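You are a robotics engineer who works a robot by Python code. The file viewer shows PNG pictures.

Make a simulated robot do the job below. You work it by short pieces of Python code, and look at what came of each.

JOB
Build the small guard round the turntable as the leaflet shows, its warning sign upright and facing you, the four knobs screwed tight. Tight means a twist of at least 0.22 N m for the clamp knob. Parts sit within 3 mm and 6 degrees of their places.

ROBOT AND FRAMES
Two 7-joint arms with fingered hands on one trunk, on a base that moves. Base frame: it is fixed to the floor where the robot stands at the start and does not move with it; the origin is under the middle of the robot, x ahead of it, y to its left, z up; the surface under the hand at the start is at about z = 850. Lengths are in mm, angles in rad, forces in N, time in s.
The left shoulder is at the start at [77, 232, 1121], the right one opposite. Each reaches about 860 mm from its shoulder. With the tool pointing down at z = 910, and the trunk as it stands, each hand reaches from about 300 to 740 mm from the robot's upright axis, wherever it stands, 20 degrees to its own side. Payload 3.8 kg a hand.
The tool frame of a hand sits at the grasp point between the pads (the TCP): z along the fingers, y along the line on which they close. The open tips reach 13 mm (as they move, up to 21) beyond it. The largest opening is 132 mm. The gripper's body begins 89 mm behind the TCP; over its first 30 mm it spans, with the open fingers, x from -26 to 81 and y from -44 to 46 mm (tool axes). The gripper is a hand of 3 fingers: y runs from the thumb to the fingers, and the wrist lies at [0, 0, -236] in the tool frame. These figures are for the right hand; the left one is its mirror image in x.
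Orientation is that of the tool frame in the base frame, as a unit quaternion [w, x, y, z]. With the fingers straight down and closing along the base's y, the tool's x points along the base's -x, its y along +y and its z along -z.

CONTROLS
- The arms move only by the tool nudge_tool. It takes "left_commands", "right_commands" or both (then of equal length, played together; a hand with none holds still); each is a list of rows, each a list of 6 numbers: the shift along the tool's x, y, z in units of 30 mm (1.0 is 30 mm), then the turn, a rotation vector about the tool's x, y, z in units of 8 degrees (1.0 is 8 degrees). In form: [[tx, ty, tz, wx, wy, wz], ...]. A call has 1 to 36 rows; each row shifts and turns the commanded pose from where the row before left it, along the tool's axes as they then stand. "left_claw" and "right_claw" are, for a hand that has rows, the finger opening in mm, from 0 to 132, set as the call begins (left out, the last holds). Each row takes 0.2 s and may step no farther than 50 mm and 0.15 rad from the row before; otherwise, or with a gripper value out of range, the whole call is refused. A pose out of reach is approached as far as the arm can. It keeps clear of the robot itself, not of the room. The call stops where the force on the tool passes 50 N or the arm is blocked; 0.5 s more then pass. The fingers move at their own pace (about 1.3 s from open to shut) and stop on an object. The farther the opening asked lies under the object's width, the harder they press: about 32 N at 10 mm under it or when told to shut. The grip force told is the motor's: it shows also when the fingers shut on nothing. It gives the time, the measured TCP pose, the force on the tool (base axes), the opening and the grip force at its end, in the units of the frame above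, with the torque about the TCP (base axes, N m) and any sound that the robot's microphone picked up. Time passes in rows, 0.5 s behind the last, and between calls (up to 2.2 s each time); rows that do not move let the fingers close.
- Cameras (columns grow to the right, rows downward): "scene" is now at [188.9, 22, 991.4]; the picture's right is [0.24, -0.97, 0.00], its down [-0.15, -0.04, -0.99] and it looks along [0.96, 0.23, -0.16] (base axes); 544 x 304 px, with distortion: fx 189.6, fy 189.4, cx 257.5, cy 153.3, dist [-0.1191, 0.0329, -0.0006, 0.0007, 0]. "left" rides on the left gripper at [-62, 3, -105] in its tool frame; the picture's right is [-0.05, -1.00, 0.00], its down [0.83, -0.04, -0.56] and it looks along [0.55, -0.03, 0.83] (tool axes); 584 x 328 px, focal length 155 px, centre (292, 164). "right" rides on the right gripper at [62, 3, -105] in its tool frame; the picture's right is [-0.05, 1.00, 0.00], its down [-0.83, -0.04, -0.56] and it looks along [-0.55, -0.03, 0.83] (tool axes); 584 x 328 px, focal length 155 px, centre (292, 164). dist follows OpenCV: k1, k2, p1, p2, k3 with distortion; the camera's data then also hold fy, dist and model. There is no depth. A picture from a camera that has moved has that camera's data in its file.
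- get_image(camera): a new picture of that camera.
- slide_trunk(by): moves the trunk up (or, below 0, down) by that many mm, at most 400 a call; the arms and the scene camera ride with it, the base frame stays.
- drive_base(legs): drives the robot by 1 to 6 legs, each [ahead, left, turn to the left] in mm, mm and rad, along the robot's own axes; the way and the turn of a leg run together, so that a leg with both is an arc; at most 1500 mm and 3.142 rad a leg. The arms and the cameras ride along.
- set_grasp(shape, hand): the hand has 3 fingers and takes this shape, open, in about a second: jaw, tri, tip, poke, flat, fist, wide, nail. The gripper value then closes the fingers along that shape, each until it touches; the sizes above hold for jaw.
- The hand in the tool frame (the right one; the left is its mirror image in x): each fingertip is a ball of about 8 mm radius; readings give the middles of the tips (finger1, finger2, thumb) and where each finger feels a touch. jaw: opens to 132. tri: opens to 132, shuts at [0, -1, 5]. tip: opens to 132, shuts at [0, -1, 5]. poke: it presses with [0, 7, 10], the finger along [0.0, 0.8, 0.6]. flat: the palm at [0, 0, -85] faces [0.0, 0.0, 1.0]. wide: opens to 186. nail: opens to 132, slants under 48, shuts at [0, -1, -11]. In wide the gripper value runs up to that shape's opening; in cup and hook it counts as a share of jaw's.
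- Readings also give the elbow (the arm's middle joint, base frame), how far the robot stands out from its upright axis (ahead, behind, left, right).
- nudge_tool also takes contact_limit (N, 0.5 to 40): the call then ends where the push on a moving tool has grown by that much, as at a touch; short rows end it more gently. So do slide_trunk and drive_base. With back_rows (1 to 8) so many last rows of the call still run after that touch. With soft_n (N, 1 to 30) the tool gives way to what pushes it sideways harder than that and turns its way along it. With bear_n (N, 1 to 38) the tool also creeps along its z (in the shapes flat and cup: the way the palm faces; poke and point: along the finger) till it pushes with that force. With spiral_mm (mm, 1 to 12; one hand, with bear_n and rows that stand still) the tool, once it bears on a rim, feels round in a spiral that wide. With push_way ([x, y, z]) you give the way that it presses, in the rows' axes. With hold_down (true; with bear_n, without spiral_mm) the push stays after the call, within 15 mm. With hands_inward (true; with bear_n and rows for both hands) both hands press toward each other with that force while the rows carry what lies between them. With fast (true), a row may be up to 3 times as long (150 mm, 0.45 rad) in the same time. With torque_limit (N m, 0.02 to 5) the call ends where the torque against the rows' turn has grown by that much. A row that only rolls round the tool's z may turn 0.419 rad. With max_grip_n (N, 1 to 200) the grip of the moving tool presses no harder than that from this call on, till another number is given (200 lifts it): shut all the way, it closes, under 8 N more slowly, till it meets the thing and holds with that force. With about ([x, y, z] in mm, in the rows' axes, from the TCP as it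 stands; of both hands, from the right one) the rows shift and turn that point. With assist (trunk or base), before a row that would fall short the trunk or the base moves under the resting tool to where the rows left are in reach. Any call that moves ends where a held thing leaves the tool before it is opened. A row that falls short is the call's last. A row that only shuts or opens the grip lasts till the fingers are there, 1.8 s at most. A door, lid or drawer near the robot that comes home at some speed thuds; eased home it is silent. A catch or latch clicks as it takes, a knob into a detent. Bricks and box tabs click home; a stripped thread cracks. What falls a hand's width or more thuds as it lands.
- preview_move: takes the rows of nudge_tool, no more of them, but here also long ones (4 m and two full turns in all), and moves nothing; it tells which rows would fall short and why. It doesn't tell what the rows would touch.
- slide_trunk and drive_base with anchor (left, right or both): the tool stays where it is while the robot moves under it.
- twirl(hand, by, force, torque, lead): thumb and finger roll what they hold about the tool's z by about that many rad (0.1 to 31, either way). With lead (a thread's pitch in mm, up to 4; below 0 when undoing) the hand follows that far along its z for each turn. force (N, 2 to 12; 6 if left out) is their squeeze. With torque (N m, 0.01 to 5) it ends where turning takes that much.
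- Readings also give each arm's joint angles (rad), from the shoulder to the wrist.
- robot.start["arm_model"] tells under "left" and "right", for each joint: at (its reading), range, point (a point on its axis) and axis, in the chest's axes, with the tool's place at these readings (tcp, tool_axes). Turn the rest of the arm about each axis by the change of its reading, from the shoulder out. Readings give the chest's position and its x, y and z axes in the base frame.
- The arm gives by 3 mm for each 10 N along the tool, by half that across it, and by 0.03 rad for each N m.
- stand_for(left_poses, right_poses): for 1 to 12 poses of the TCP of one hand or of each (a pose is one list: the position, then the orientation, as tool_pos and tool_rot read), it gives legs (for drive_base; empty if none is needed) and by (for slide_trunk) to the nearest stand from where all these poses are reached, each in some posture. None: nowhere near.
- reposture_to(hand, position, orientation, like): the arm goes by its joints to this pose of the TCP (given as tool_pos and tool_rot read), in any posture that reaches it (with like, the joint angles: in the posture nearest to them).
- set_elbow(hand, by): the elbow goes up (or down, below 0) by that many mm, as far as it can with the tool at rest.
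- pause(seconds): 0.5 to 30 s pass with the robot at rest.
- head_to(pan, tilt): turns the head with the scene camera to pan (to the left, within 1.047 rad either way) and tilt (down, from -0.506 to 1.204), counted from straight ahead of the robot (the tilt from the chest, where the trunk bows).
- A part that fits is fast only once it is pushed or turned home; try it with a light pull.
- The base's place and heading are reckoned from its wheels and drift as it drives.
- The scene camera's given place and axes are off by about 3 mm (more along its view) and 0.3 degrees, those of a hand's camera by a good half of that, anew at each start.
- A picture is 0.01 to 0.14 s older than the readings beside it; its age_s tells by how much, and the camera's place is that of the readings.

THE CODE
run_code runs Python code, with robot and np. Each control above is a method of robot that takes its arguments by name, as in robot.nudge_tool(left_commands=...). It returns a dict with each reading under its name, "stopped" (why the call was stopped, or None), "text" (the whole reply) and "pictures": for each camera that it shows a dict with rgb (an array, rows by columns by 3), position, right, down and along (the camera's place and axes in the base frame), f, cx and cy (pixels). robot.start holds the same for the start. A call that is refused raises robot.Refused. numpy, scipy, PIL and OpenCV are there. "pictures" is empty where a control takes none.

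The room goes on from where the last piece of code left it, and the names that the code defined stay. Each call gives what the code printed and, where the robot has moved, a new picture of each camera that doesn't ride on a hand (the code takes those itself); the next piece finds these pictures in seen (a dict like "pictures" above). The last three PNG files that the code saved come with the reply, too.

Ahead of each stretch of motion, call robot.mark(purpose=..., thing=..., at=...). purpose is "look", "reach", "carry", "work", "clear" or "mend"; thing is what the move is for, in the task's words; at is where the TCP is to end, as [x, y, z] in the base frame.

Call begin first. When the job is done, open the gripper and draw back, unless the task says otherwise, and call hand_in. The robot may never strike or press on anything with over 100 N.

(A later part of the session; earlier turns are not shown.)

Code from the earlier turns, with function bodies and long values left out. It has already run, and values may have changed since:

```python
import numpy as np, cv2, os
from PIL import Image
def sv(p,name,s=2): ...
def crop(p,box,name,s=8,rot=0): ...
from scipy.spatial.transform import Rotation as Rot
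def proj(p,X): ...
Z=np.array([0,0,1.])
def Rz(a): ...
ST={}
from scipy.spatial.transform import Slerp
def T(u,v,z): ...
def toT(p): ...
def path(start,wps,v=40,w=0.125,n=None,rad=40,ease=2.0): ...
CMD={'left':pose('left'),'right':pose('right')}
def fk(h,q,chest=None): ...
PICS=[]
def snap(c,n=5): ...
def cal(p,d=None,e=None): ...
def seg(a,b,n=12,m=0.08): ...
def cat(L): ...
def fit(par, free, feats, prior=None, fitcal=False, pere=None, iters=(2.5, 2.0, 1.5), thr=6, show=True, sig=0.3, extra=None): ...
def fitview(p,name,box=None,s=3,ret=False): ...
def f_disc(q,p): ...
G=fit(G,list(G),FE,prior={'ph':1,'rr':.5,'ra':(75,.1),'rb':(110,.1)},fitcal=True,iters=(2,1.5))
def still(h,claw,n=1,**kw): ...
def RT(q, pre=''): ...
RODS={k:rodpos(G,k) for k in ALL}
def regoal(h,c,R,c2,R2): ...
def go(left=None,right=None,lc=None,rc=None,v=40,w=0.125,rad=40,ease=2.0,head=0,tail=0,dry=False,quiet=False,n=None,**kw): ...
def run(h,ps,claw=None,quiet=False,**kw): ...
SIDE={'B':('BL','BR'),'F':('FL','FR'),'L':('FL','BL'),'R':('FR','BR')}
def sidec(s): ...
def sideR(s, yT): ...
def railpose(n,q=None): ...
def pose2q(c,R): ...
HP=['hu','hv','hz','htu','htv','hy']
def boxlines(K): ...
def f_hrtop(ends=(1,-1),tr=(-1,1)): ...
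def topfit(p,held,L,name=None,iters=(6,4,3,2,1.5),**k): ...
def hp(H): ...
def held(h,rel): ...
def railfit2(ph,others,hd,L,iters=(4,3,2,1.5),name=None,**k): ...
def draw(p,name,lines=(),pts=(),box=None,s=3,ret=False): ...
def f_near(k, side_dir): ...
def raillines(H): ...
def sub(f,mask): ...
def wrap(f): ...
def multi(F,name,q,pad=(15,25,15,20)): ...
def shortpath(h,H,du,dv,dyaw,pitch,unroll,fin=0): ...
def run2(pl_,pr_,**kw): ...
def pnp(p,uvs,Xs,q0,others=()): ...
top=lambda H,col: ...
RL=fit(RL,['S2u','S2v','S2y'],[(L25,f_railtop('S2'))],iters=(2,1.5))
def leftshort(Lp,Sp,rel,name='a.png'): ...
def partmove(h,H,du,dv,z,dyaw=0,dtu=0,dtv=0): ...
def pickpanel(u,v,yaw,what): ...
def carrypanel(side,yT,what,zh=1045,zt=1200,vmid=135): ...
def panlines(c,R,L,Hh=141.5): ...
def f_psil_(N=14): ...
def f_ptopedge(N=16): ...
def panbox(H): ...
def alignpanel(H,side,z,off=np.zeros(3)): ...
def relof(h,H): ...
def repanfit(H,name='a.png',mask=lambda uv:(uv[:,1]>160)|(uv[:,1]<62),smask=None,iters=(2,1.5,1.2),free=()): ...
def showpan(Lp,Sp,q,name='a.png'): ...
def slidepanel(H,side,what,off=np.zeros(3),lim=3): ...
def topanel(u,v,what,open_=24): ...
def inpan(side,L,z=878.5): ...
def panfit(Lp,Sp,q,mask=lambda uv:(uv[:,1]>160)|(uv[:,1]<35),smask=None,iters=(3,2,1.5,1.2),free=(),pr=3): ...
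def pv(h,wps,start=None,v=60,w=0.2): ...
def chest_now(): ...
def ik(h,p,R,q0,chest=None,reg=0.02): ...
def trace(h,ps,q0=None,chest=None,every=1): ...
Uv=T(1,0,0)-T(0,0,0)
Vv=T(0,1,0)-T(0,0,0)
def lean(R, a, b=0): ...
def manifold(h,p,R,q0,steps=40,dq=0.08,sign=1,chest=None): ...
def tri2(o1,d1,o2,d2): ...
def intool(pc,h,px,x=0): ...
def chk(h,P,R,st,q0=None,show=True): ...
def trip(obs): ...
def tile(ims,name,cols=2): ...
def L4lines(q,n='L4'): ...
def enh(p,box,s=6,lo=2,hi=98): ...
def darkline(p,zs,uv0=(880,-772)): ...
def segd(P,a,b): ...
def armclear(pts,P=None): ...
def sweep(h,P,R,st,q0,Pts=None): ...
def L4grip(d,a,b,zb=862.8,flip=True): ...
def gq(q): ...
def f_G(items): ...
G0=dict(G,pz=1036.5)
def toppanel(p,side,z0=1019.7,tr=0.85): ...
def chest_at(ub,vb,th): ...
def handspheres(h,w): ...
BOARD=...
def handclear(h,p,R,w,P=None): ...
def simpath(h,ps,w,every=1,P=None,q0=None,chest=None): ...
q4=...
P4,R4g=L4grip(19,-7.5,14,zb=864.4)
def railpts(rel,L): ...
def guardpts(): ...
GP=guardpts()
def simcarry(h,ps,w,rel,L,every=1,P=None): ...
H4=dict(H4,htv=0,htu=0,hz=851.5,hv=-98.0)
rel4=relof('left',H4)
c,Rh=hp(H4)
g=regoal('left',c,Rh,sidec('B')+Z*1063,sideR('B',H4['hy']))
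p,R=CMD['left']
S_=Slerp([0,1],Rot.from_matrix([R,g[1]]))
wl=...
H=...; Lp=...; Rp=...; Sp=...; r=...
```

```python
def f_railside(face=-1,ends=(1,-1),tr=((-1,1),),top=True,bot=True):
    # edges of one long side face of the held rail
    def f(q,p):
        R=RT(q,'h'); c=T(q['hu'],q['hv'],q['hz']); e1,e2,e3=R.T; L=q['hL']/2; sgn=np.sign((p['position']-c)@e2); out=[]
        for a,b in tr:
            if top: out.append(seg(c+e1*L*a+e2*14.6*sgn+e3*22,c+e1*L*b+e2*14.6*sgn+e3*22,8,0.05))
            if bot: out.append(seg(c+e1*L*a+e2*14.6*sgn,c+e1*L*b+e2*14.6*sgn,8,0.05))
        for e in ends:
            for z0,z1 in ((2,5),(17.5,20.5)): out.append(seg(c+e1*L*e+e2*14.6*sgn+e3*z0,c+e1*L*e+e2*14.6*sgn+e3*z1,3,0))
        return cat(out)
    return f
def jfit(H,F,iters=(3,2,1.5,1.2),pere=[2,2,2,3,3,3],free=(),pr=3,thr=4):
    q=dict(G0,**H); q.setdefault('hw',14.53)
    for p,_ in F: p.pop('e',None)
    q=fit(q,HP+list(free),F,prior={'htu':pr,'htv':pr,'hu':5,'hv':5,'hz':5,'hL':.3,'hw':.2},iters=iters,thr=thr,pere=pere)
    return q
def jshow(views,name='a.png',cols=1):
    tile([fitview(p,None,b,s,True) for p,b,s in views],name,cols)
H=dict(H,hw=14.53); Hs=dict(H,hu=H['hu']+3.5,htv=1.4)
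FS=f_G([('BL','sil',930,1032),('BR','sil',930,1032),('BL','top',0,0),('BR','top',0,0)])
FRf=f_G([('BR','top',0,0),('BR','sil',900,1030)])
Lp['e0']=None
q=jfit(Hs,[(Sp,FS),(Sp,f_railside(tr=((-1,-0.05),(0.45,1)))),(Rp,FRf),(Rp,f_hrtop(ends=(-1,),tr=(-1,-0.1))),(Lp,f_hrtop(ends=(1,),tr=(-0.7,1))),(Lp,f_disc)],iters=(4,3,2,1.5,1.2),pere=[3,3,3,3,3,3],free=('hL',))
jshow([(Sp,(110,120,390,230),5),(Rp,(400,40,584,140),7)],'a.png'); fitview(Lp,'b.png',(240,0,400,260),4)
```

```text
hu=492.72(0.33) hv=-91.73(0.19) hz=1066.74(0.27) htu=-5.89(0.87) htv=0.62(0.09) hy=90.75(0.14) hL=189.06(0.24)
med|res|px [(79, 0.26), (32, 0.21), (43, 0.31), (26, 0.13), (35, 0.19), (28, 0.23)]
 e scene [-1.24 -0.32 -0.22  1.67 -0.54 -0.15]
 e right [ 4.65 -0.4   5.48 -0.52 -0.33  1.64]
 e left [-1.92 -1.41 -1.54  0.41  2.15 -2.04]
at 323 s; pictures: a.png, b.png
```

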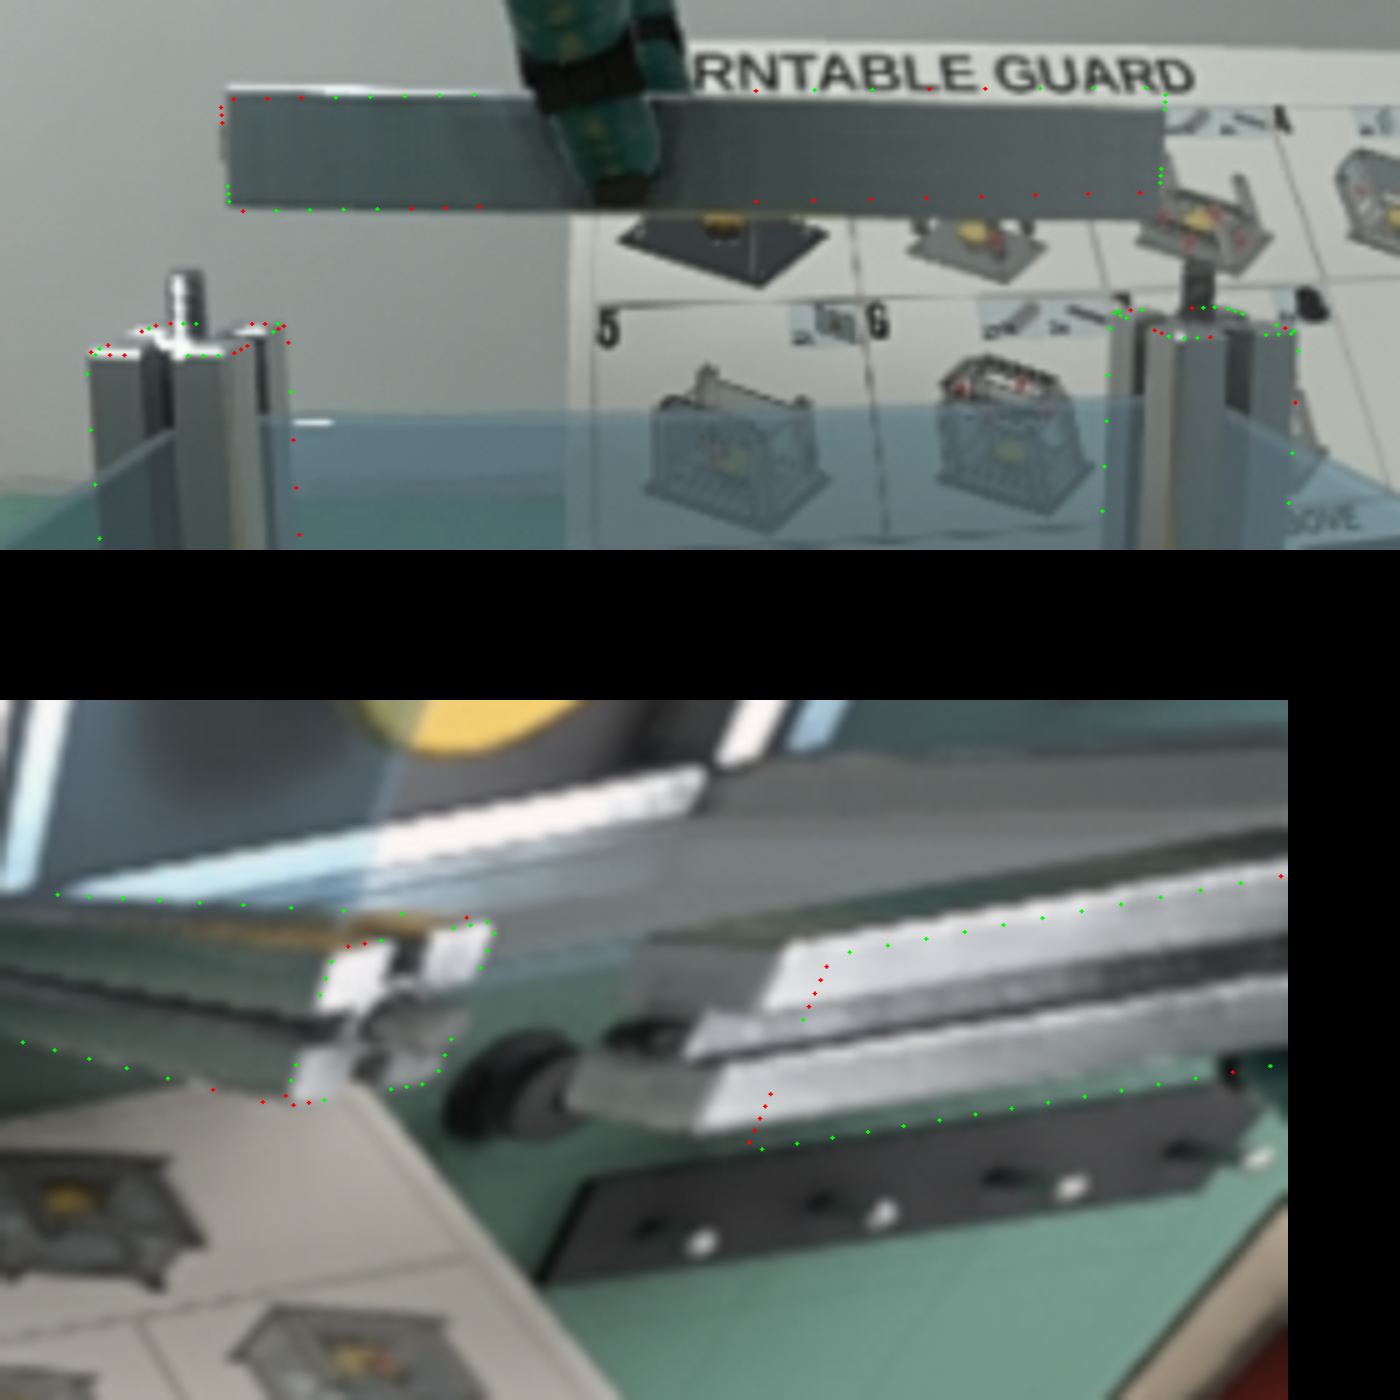

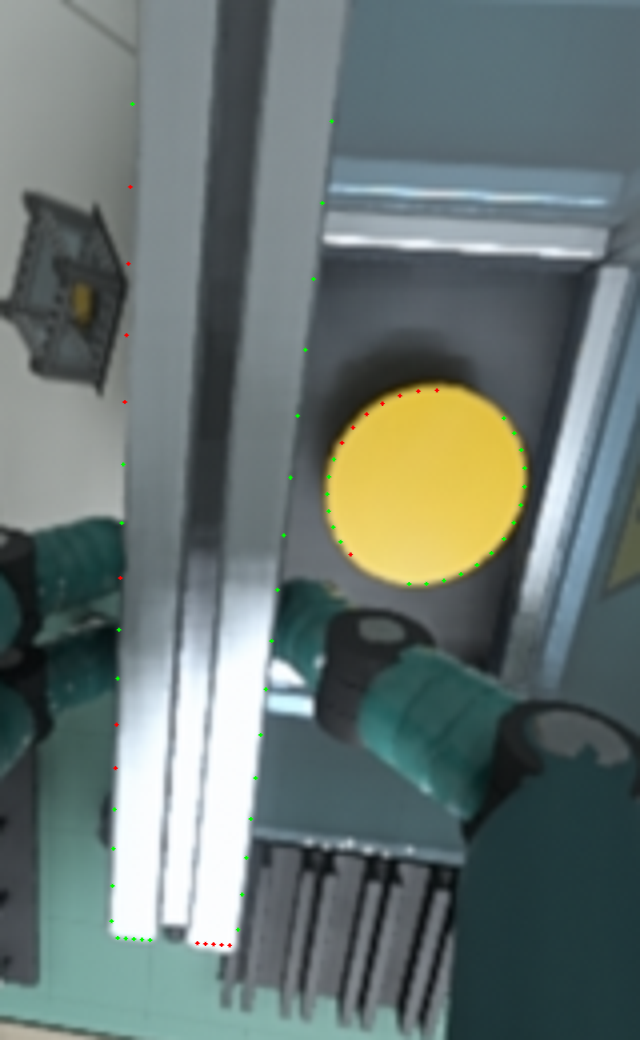

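```python
Hs=dict(H,hu=H['hu']+3,htv=-1.4,hz=H['hz']-0.3)
FF=[(Sp,FS),(Sp,f_railside(tr=((-1,-0.05),(0.45,1)))),(Rp,FRf),(Rp,f_hrtop(ends=(-1,),tr=(-1,-0.1))),(Lp,f_hrtop(ends=(1,),tr=(-0.7,1))),(Lp,f_disc)]
q=jfit(Hs,FF[:2],iters=(3,2,1.5,1.2),pere=[2,2,2,2,2,2],pr=1)
a=fitview(Sp,None,(110,120,390,230),5,True)
q=jfit(dict(Hs,htv=q['htv']),FF,iters=(3,2,1.5,1.2),pere=[2,2,2,2,2,2],free=('hL',),pr=2)
jshow([(Sp,(110,120,390,230),5),(Rp,(400,40,584,140),7)],'a.png'); fitview(Lp,'b.png',(240,0,400,260),4)
```

```text
hu=491.05(0.47) hv=-93.81(0.58) hz=1063.84(0.24) htu=-0.61(0.85) htv=-0.93(0.11) hy=94.04(0.98)
med|res|px [(78, 0.26), (37, 0.16)]
 e scene [-0.92 -0.13 -0.29  0.76  0.32 -0.7 ]
hu=489.58(0.25) hv=-92.76(0.19) hz=1063.87(0.15) htu=-0.97(0.47) htv=-0.82(0.07) hy=90.76(0.10) hL=188.64(0.25)
med|res|px [(79, 0.25), (37, 0.11), (44, 0.24), (37, 0.1), (33, 0.23), (28, 0.14)]
 e scene [-1.04 -0.04 -0.39  0.21  0.04 -0.37]
 e right [ 1.11  0.99  2.29 -1.57  0.52 -1.48]
 e left [-0.05 -1.2   2.67 -1.2   1.89  0.58]
at 323 s; pictures: a.png, b.png
```

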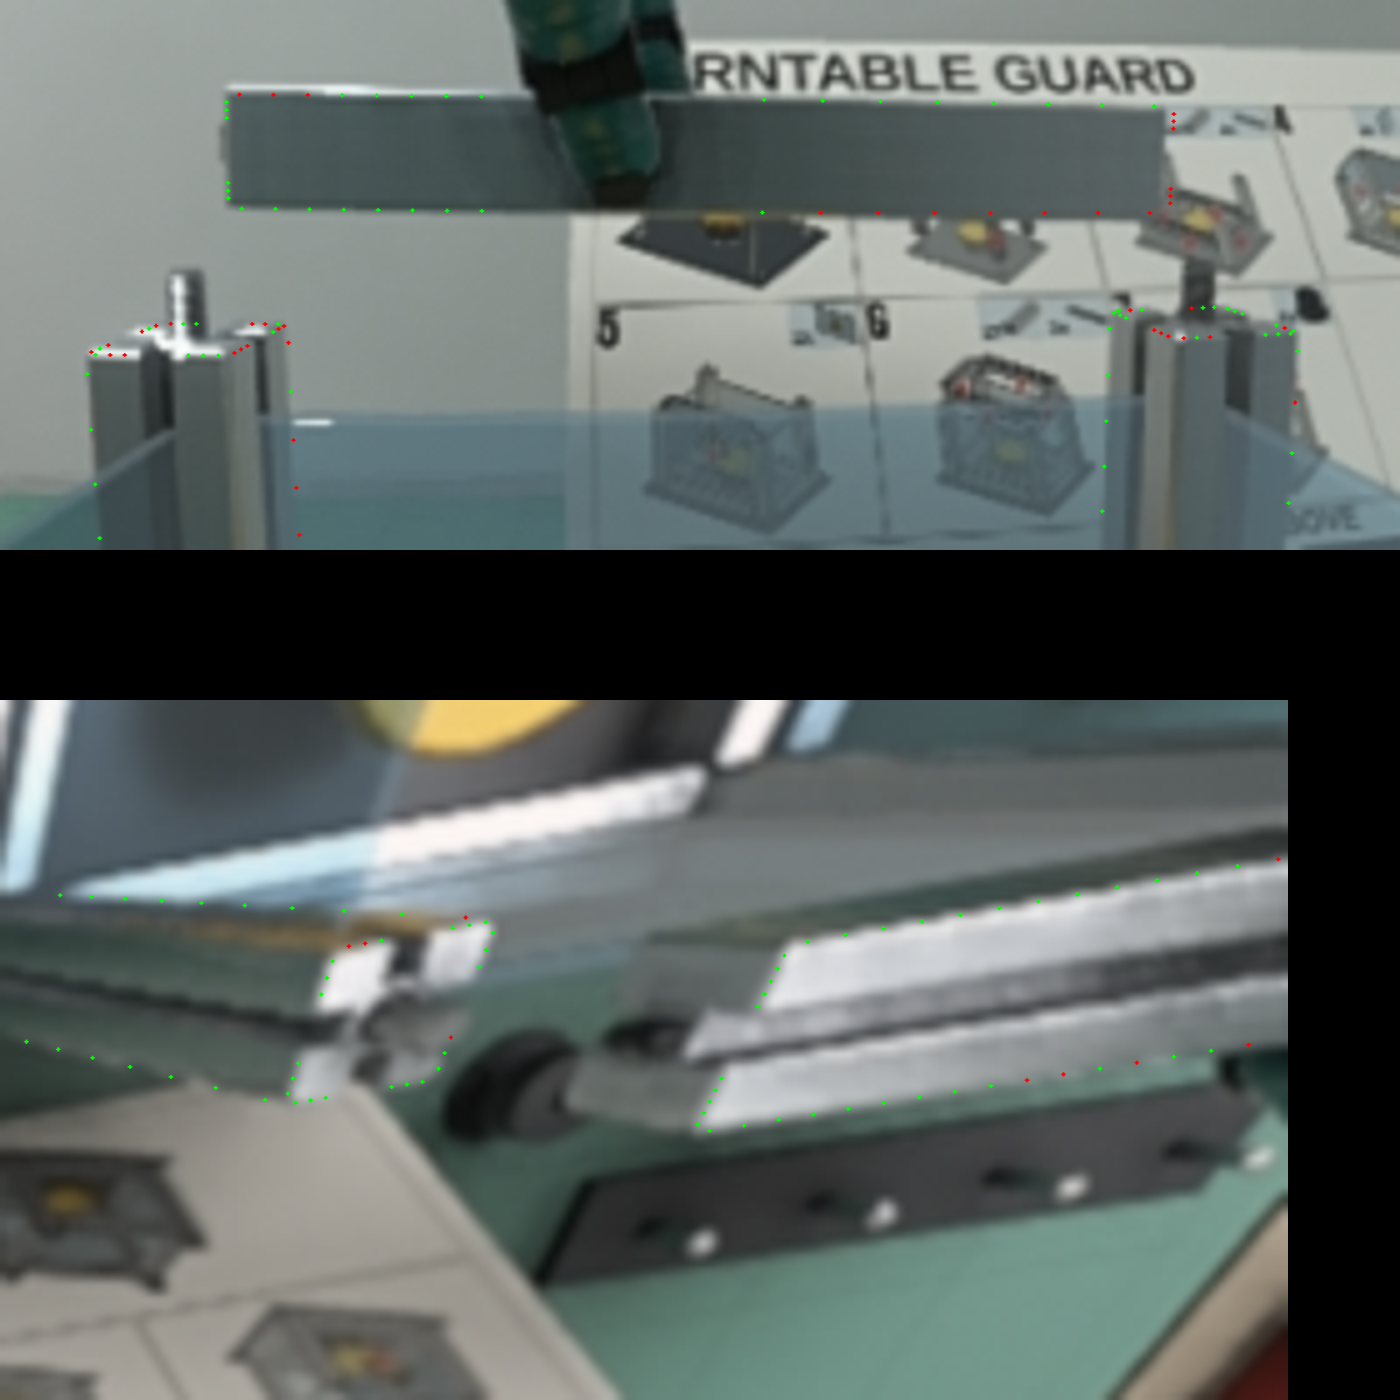

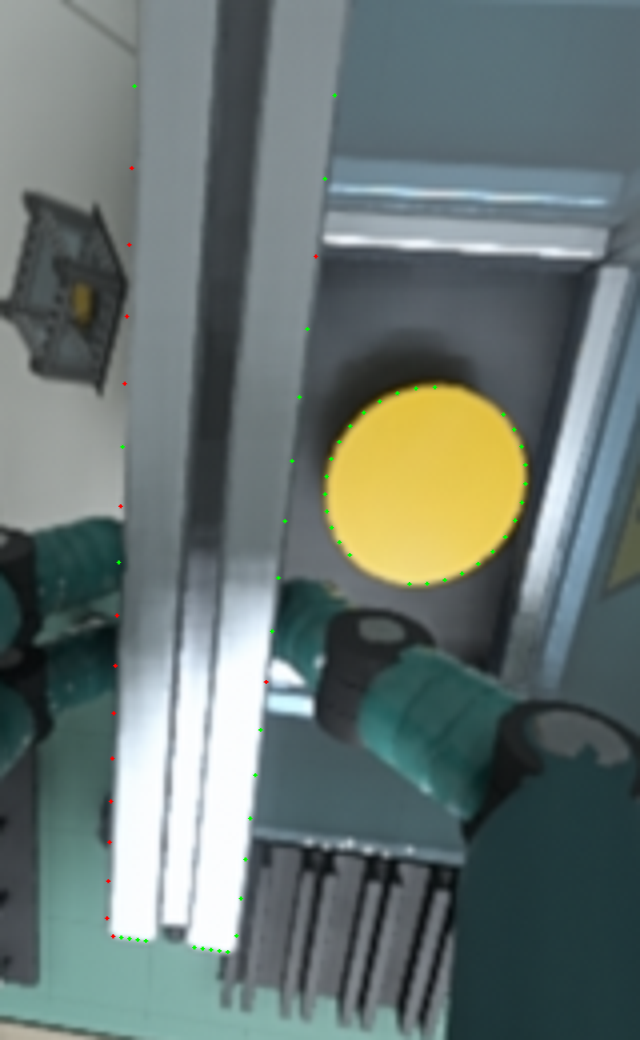

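```python
H4=dict({k:q[k] for k in HP},hL=189,hw=14.53); H4['htv']=-1.0; H4['htu']=-0.7; H4['hu']=489.8
rel4=relof('left',H4); c,Rh=hp(H4); g=regoal('left',c,Rh,sidec('B')+Z*1041.5,sideR('B',H4['hy']))
r=go(left=[(g[0]+Z*12,g[1],4),g],v=5,ease=1.5,contact_limit=2.5)
Sp=snap('scene'); Lp=snap('left'); Rp=snap('right')
H=dict(pose2q(*held('left',rel4)),hL=189,hw=14.53); print(H)
draw(cal(Sp),'a.png',[],box=(110,130,390,230),s=5); draw(cal(Lp),'b.png',[],box=(250,190,330,290),s=10); draw(cal(Rp),'c.png',[],box=(420,50,540,120),s=10)
```

```text
left at [ 488.4  -71.7 1059.5]  (goal-at [-1.6 -0.  -0.3], rot [-0.25  0.21 -0.17])
  t=324.7 left F=[-0.2  0.7 -2.1] M=[ 0.03 -0.01 -0.04] w=26.2 g=31.9 q=[1.71, 1.19, -1.01, 2.31, -1.43, 1.48, -1.22] elb=[ 529.  274. 1241.]
    > left_touch: [[-11.9, 16.4, 4.1], [11.5, 15.7, 4.0], [0.3, -14.5, 3.7]]
{'hu': np.float64(490.538553515544), 'hv': np.float64(-92.7198237743766), 'hz': np.float64(1041.700953092531), 'htu': np.float64(-0.27509022483836104), 'htv': np.float64(-0.21329098949919506), 'hy': np.float64(90.61257303259632), 'hL': 189, 'hw': 14.53}
at 325 s; pictures: scene, a.png, b.png, c.png
```

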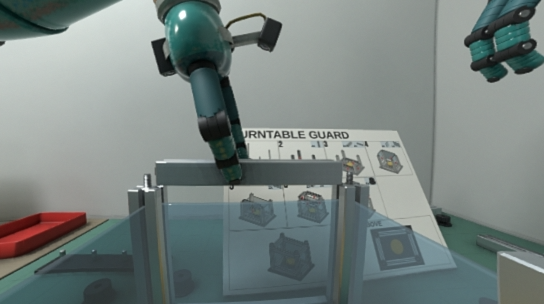

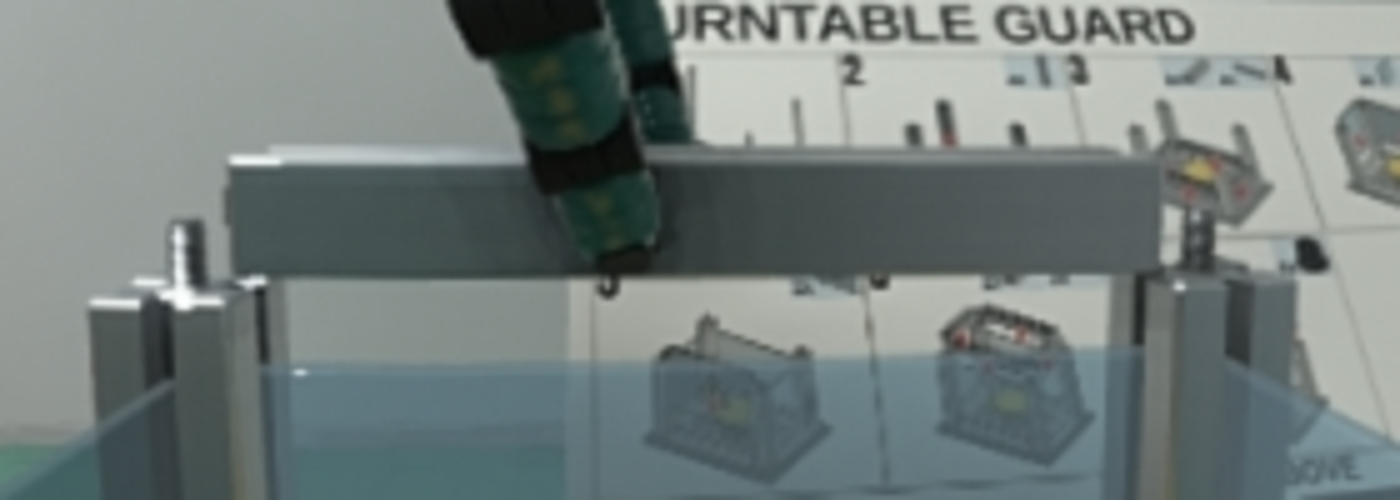

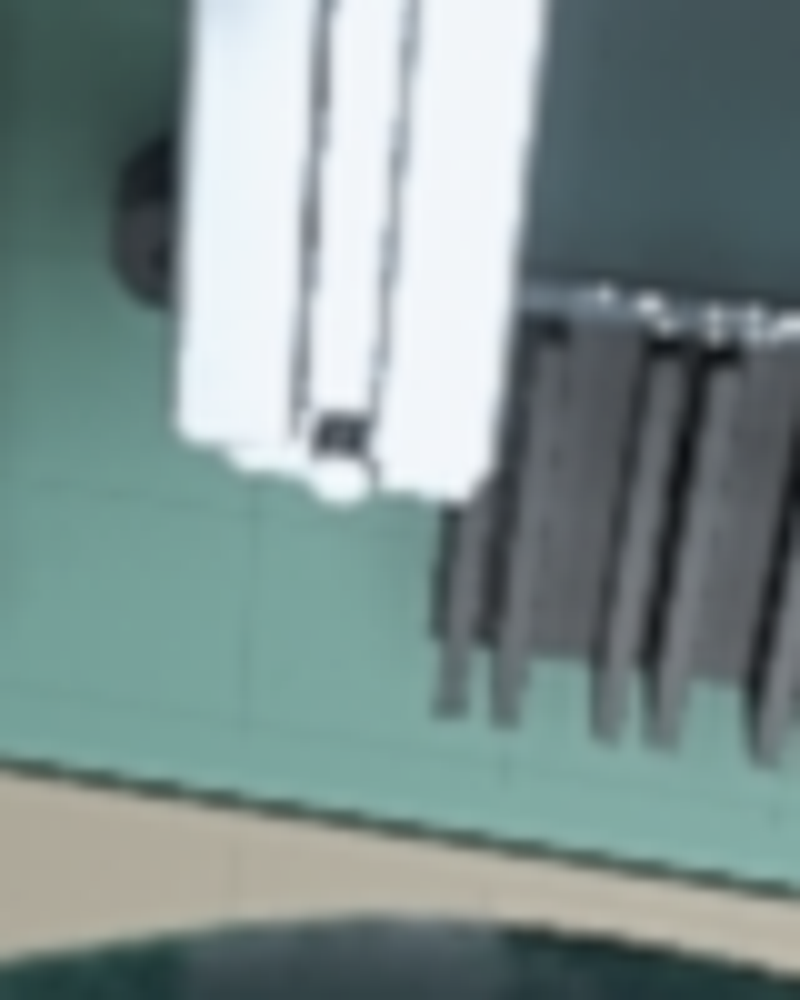

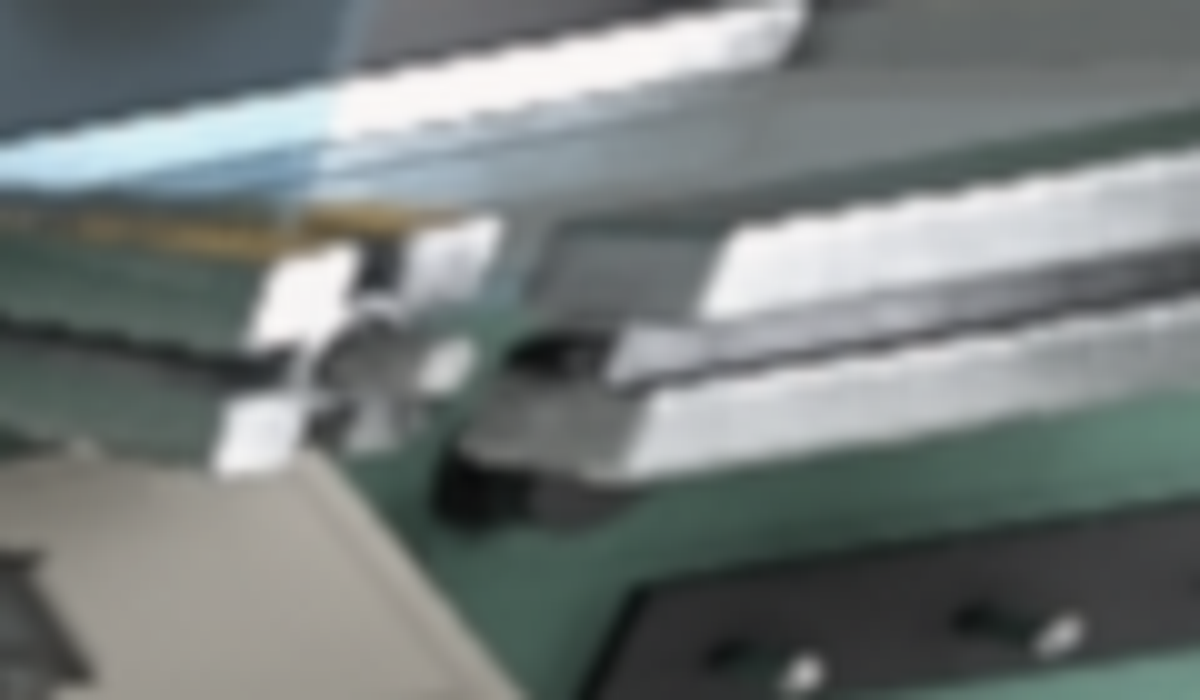

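```python
FF=[(Sp,f_G([('BL','sil',930,1032),('BR','sil',930,1032),('BL','rod',1040,1047),('BR','rod',1040,1047)])),(Sp,f_railside(tr=((-1,-0.05),(0.45,1)),top=False)),(Rp,FRf),(Rp,f_hrtop(ends=(-1,),tr=(-1,-0.1))),(Lp,f_hrtop(ends=(),tr=(-0.7,1))),(Lp,f_disc)]
q=jfit(H,FF,iters=(2.5,2,1.5,1.2),pere=[2,2,2,2,2,2],free=('hL','hw'),pr=1)
cp=fit.last[3]
def postlines(k,z=1036.5):
    c=RODS[k]; eu,ev=Rz(G['yaw'])@Uv,Rz(G['yaw'])@Vv
    L=[np.array([c+eu*a*15+ev*b*15+Z*z for a,b in((-1,-1),(-1,1),(1,1),(1,-1),(-1,-1))])]
    L.append(np.array([c+3.8*(eu*np.cos(t)+ev*np.sin(t))+Z*1050 for t in np.linspace(0,2*np.pi,13)]))
    return [(l,(255,255,0)) for l in L]
a=fitview(Sp,None,(110,130,390,230),5,True)
b=draw(cp[id(Lp)],None,postlines('BL')+raillines(q),box=(255,205,320,255),s=12,ret=True)
c=draw(cp[id(Rp)],None,postlines('BR')+raillines(q),box=(430,55,510,105),s=12,ret=True)
Image.fromarray(a).save('a.png'); tile([b,c],'b.png')
def ends(H,side):
    c,Rh=hp(H); out=[]
    for e in (1,-1):
        P=c+Rh@[e*H['hL']/2,0,11]; k=min(SIDE[side],key=lambda k:np.linalg.norm((RODS[k]-P)[:2])); o=[x for x in SIDE[side] if x!=k][0]
        ax=RODS[k]-RODS[o]; ax/=np.linalg.norm(ax); d=P-(RODS[k]-ax*15); d[2]=0
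        out.append('%s: du %.1f dv %.1f gap %.1f zu %.1f'%(k,toT(d)[0],toT(d)[1],-d@ax,P[2]-11))
    print(' | '.join(out))
ends(q,'B')
```

```text
hu=489.50(0.27) hv=-91.75(0.18) hz=1041.46(0.38) htu=-0.79(0.62) htv=-0.47(0.11) hy=90.63(0.11) hL=188.57(0.23) hw=14.44(0.08)
med|res|px [(50, 0.25), (28, 0.15), (43, 0.22), (42, 0.14), (32, 0.17), (28, 0.17)]
 e scene [-1.03 -0.12 -1.08 -3.48  0.24  1.  ]
 e right [ 2.05  0.4   3.29 -1.28  0.44 -1.82]
 e left [ 0.49 -1.39  0.43 -0.46  2.6  -1.07]
BL: du 0.1 dv 0.3 gap -0.3 zu 1042.2 | BR: du 1.1 dv 1.7 gap 1.7 zu 1040.7
at 325 s; pictures: a.png, b.png
```

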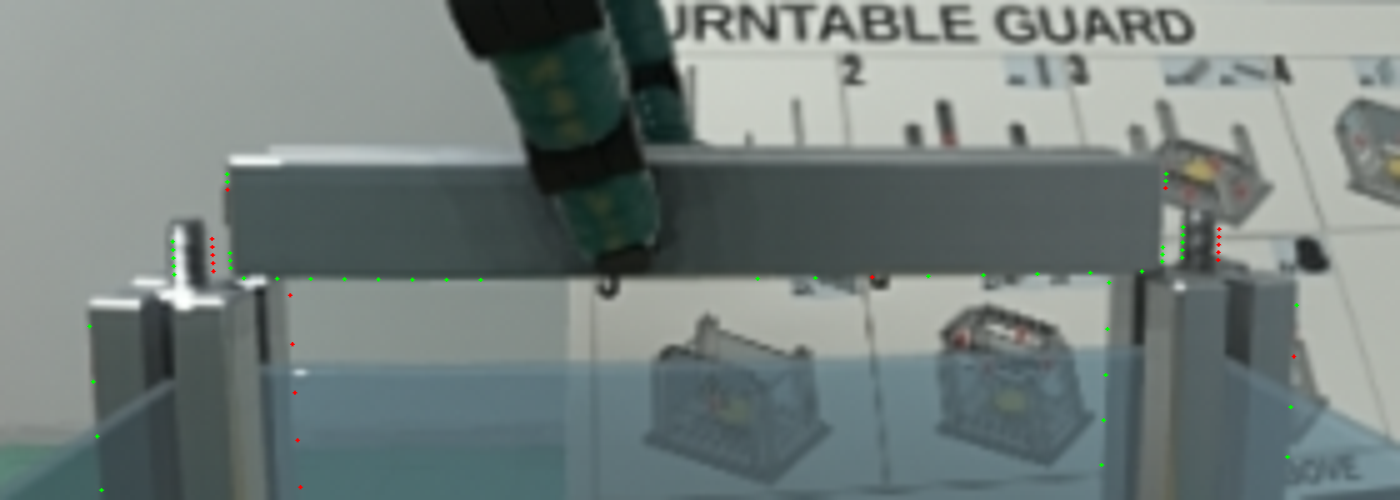

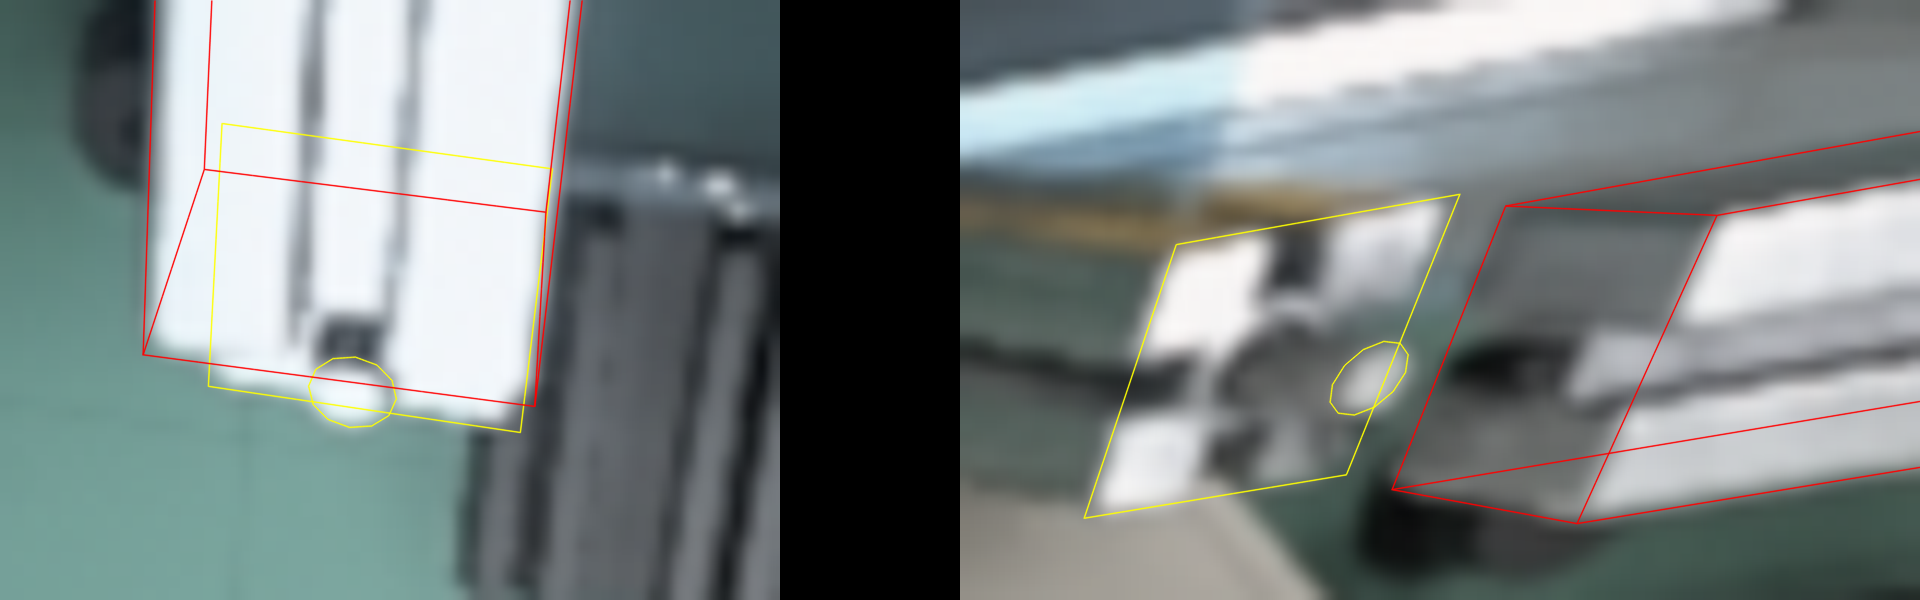

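```python
H4=dict({k:q[k] for k in HP},hL=189,hw=14.53); H4['htu']=-0.5
rel4=relof('left',H4)
def slidetop(h,H,side,what,lim=2.5,z1=1039.5,zend=1011,off=np.zeros(3)):
    c,Rh=hp(H); Rt=sideR(side,H['hy'])
    g1=regoal(h,c,Rh,sidec(side)+off+Z*z1,Rt); g2=(g1[0]-Z*(z1-zend),g1[1])
    robot.mark(purpose="carry",thing=what,at=(g1[0]-Z*(z1-1014.5)).tolist())
    r=run(h,path(CMD[h],[g1],ease=.5,n=2)+path(g1,[g2],n=13,ease=1),contact_limit=lim)
    print('underside z ~',round(z1-(g1[0][2]-CMD[h][0][2]),1)); return r,g2
r,g2=slidetop('left',H4,'B','long top rail (back)')
Sp=snap('scene'); Lp=snap('left'); Rp=snap('right')
draw(cal(Sp),'a.png',[],box=(110,130,390,230),s=5); tile([draw(cal(Lp),None,[],box=(250,190,330,270),s=8,ret=True),draw(cal(Rp),None,[],box=(420,50,540,130),s=8,ret=True)],'b.png')
```

```text
left at [ 487.5  -74.6 1030.7]  (goal-at [ 0.4  2.  -1.8], rot [-0.23  0.13 -0.  ])
  t=328.4 left F=[ 0.1 -0.7 -0.1] M=[0.02 0.03 0.02] w=26.1 g=31.5 q=[1.65, 1.19, -1.03, 2.33, -1.51, 1.44, -1.21] elb=[ 532.  278. 1228.]
    > left_touch: [[-11.4, 16.2, 3.9], [11.9, 16.4, 3.7], [0.3, -14.6, 4.2]]
    > stopped in row 15 (left hand): the force on the tool changed by as much as was asked; the commanded pose now lies on the row's line, as far along as the tool got
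underside z ~ 1012.8
at 328 s; pictures: scene, a.png, b.png
```

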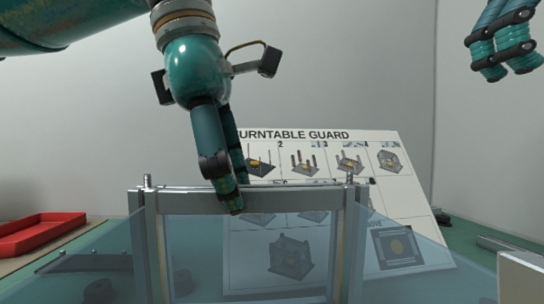

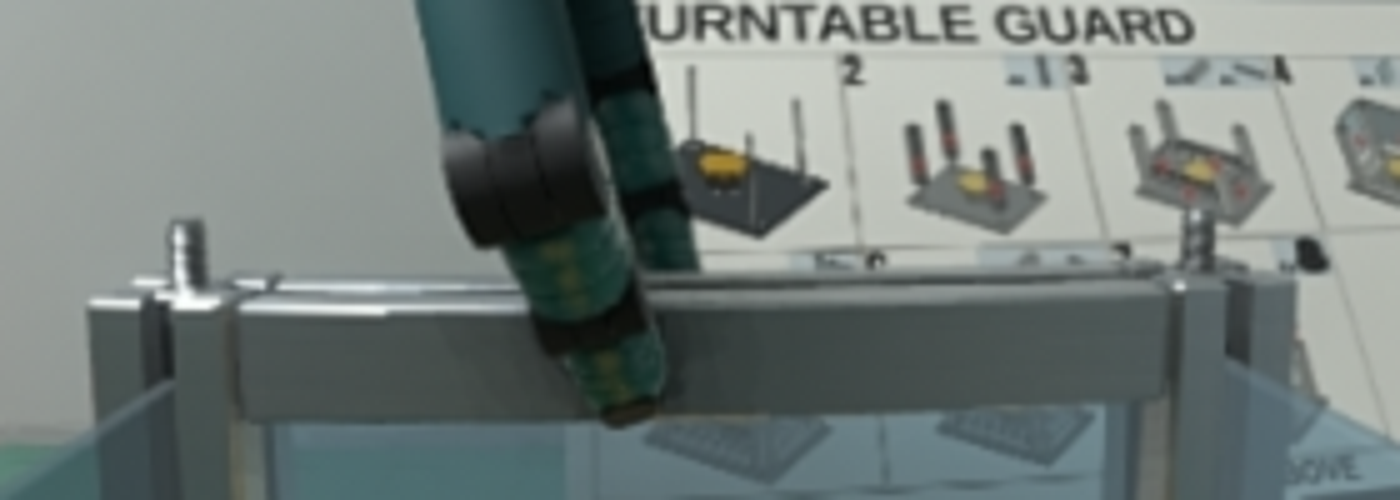

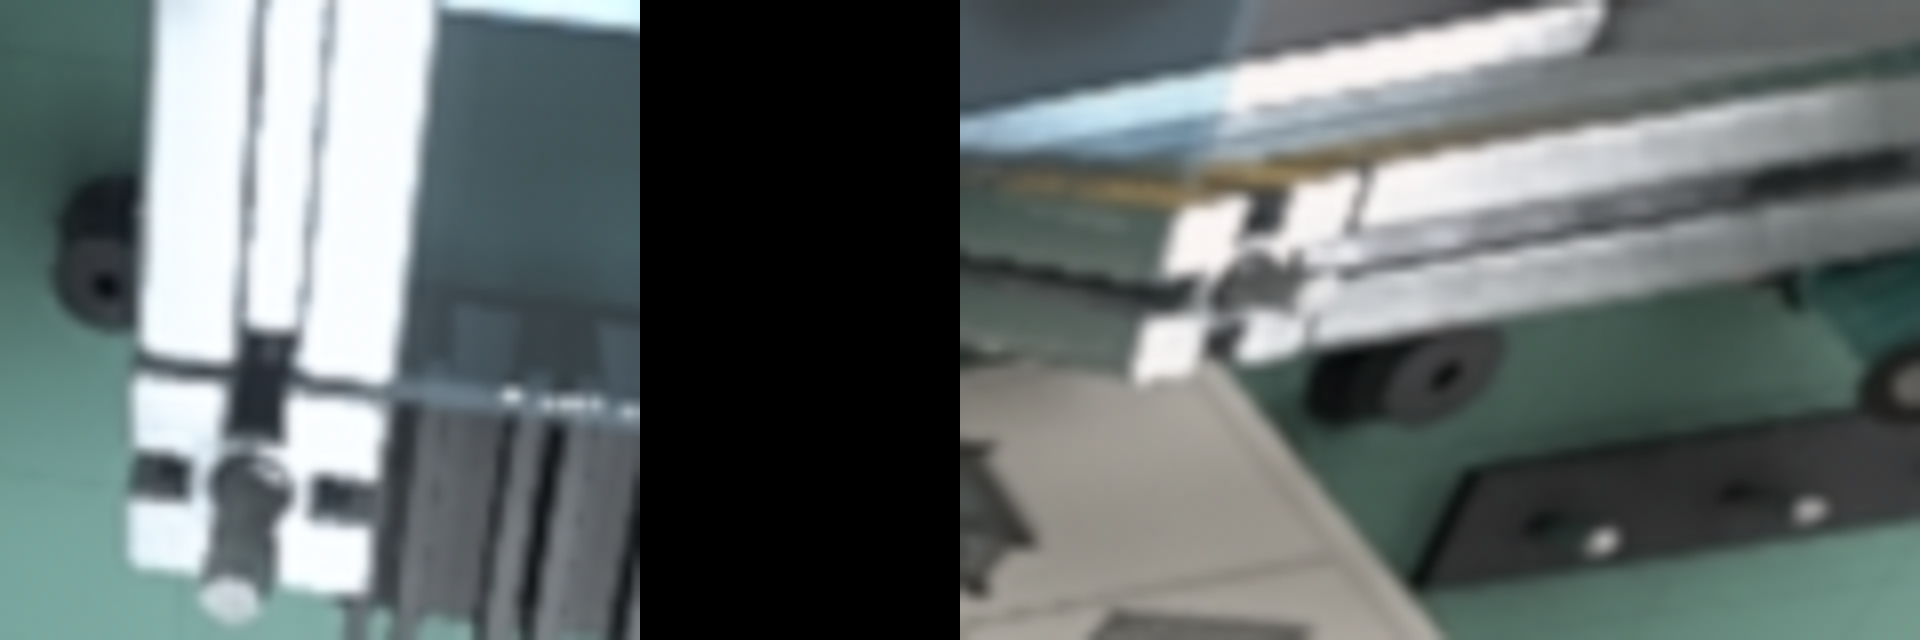

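```python
KN={'K1':(546.7,133.4),'K2':(570,18.2),'K3':(476.5,-402.5),'K4':(740,-657)}
cands=[]
for i,p in enumerate(PICS):
    pc=cal(p); H_,W_=p['rgb'].shape[:2]
    for k,(u,v) in KN.items():
        X=T(u,v,865); dep=(X-pc['position'])@pc['along']
        if dep<20: continue
        uv=proj(pc,X[None])[0]; s=pc['f']/dep
        if 15<uv[0]<W_-15 and 15<uv[1]<min(H_-15,280) and s>0.62 and not (p['cam']!='scene' and 140<uv[0]<430 and uv[1]>135): cands.append((round(s,2),i,k,uv.round(0)))
cands.sort(key=lambda c:-c[0]); print(cands[:30])
ims=[]
for s,i,k,uv in cands[:16]:
    r_=int(42*s); bx=[uv[0]-r_,uv[1]-r_,uv[0]+r_,uv[1]+r_]; im=draw(cal(PICS[i]),None,[],box=bx,s=360/(2*r_),ret=True); im=(255*(im/255.)**0.6).astype(np.uint8)
    cv2.putText(im,'%d %s'%(i,k),(5,15),0,0.5,(255,255,0),1); ims.append(im)
tile(ims,'a.png',4)
crop(PICS[9],(40,255,110,305),'b.png',14)
```

```text
[(np.float64(1.44), 46, 'K2', array([ 19., 218.])), (np.float64(1.24), 45, 'K3', array([137.,  91.])), (np.float64(1.14), 66, 'K1', array([400., 129.])), (np.float64(1.14), 130, 'K2', array([568., 278.])), (np.float64(1.13), 43, 'K2', array([ 68., 180.])), (np.float64(1.11), 27, 'K1', array([84., 30.])), (np.float64(1.09), 65, 'K1', array([396., 124.])), (np.float64(1.06), 66, 'K2', array([513., 101.])), (np.float64(1.05), 64, 'K2', array([516., 143.])), (np.float64(1.02), 65, 'K2', array([504.,  99.])), (np.float64(0.98), 42, 'K3', array([178.,  82.])), (np.float64(0.97), 63, 'K2', array([497., 149.])), (np.float64(0.94), 117, 'K2', array([527.,  21.])), (np.float64(0.94), 118, 'K2', array([527.,  21.])), (np.float64(0.92), 53, 'K2', array([500., 275.])), (np.float64(0.92), 56, 'K2', array([499., 274.])), (np.float64(0.91), 24, 'K1', array([487.,  18.])), (np.float64(0.91), 129, 'K2', array([514.,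 245.])), (np.float64(0.86), 36, 'K3', array([539., 151.])), (np.float64(0.86), 40, 'K2', array([ 96., 207.])), (np.float64(0.86), 50, 'K2', array([490., 262.])), (np.float64(0.81), 10, 'K1', array([225.,  73.])), (np.float64(0.8), 9, 'K1', array([224.,  73.])), (np.float64(0.76), 82, 'K3', array([452.,  71.])), (np.float64(0.69), 17, 'K1', array([233., 119.])), (np.float64(0.66), 24, 'K2', array([445., 122.])), (np.float64(0.66), 58, 'K3', array([555.,  93.]))]
at 328 s; pictures: a.png, b.png
```

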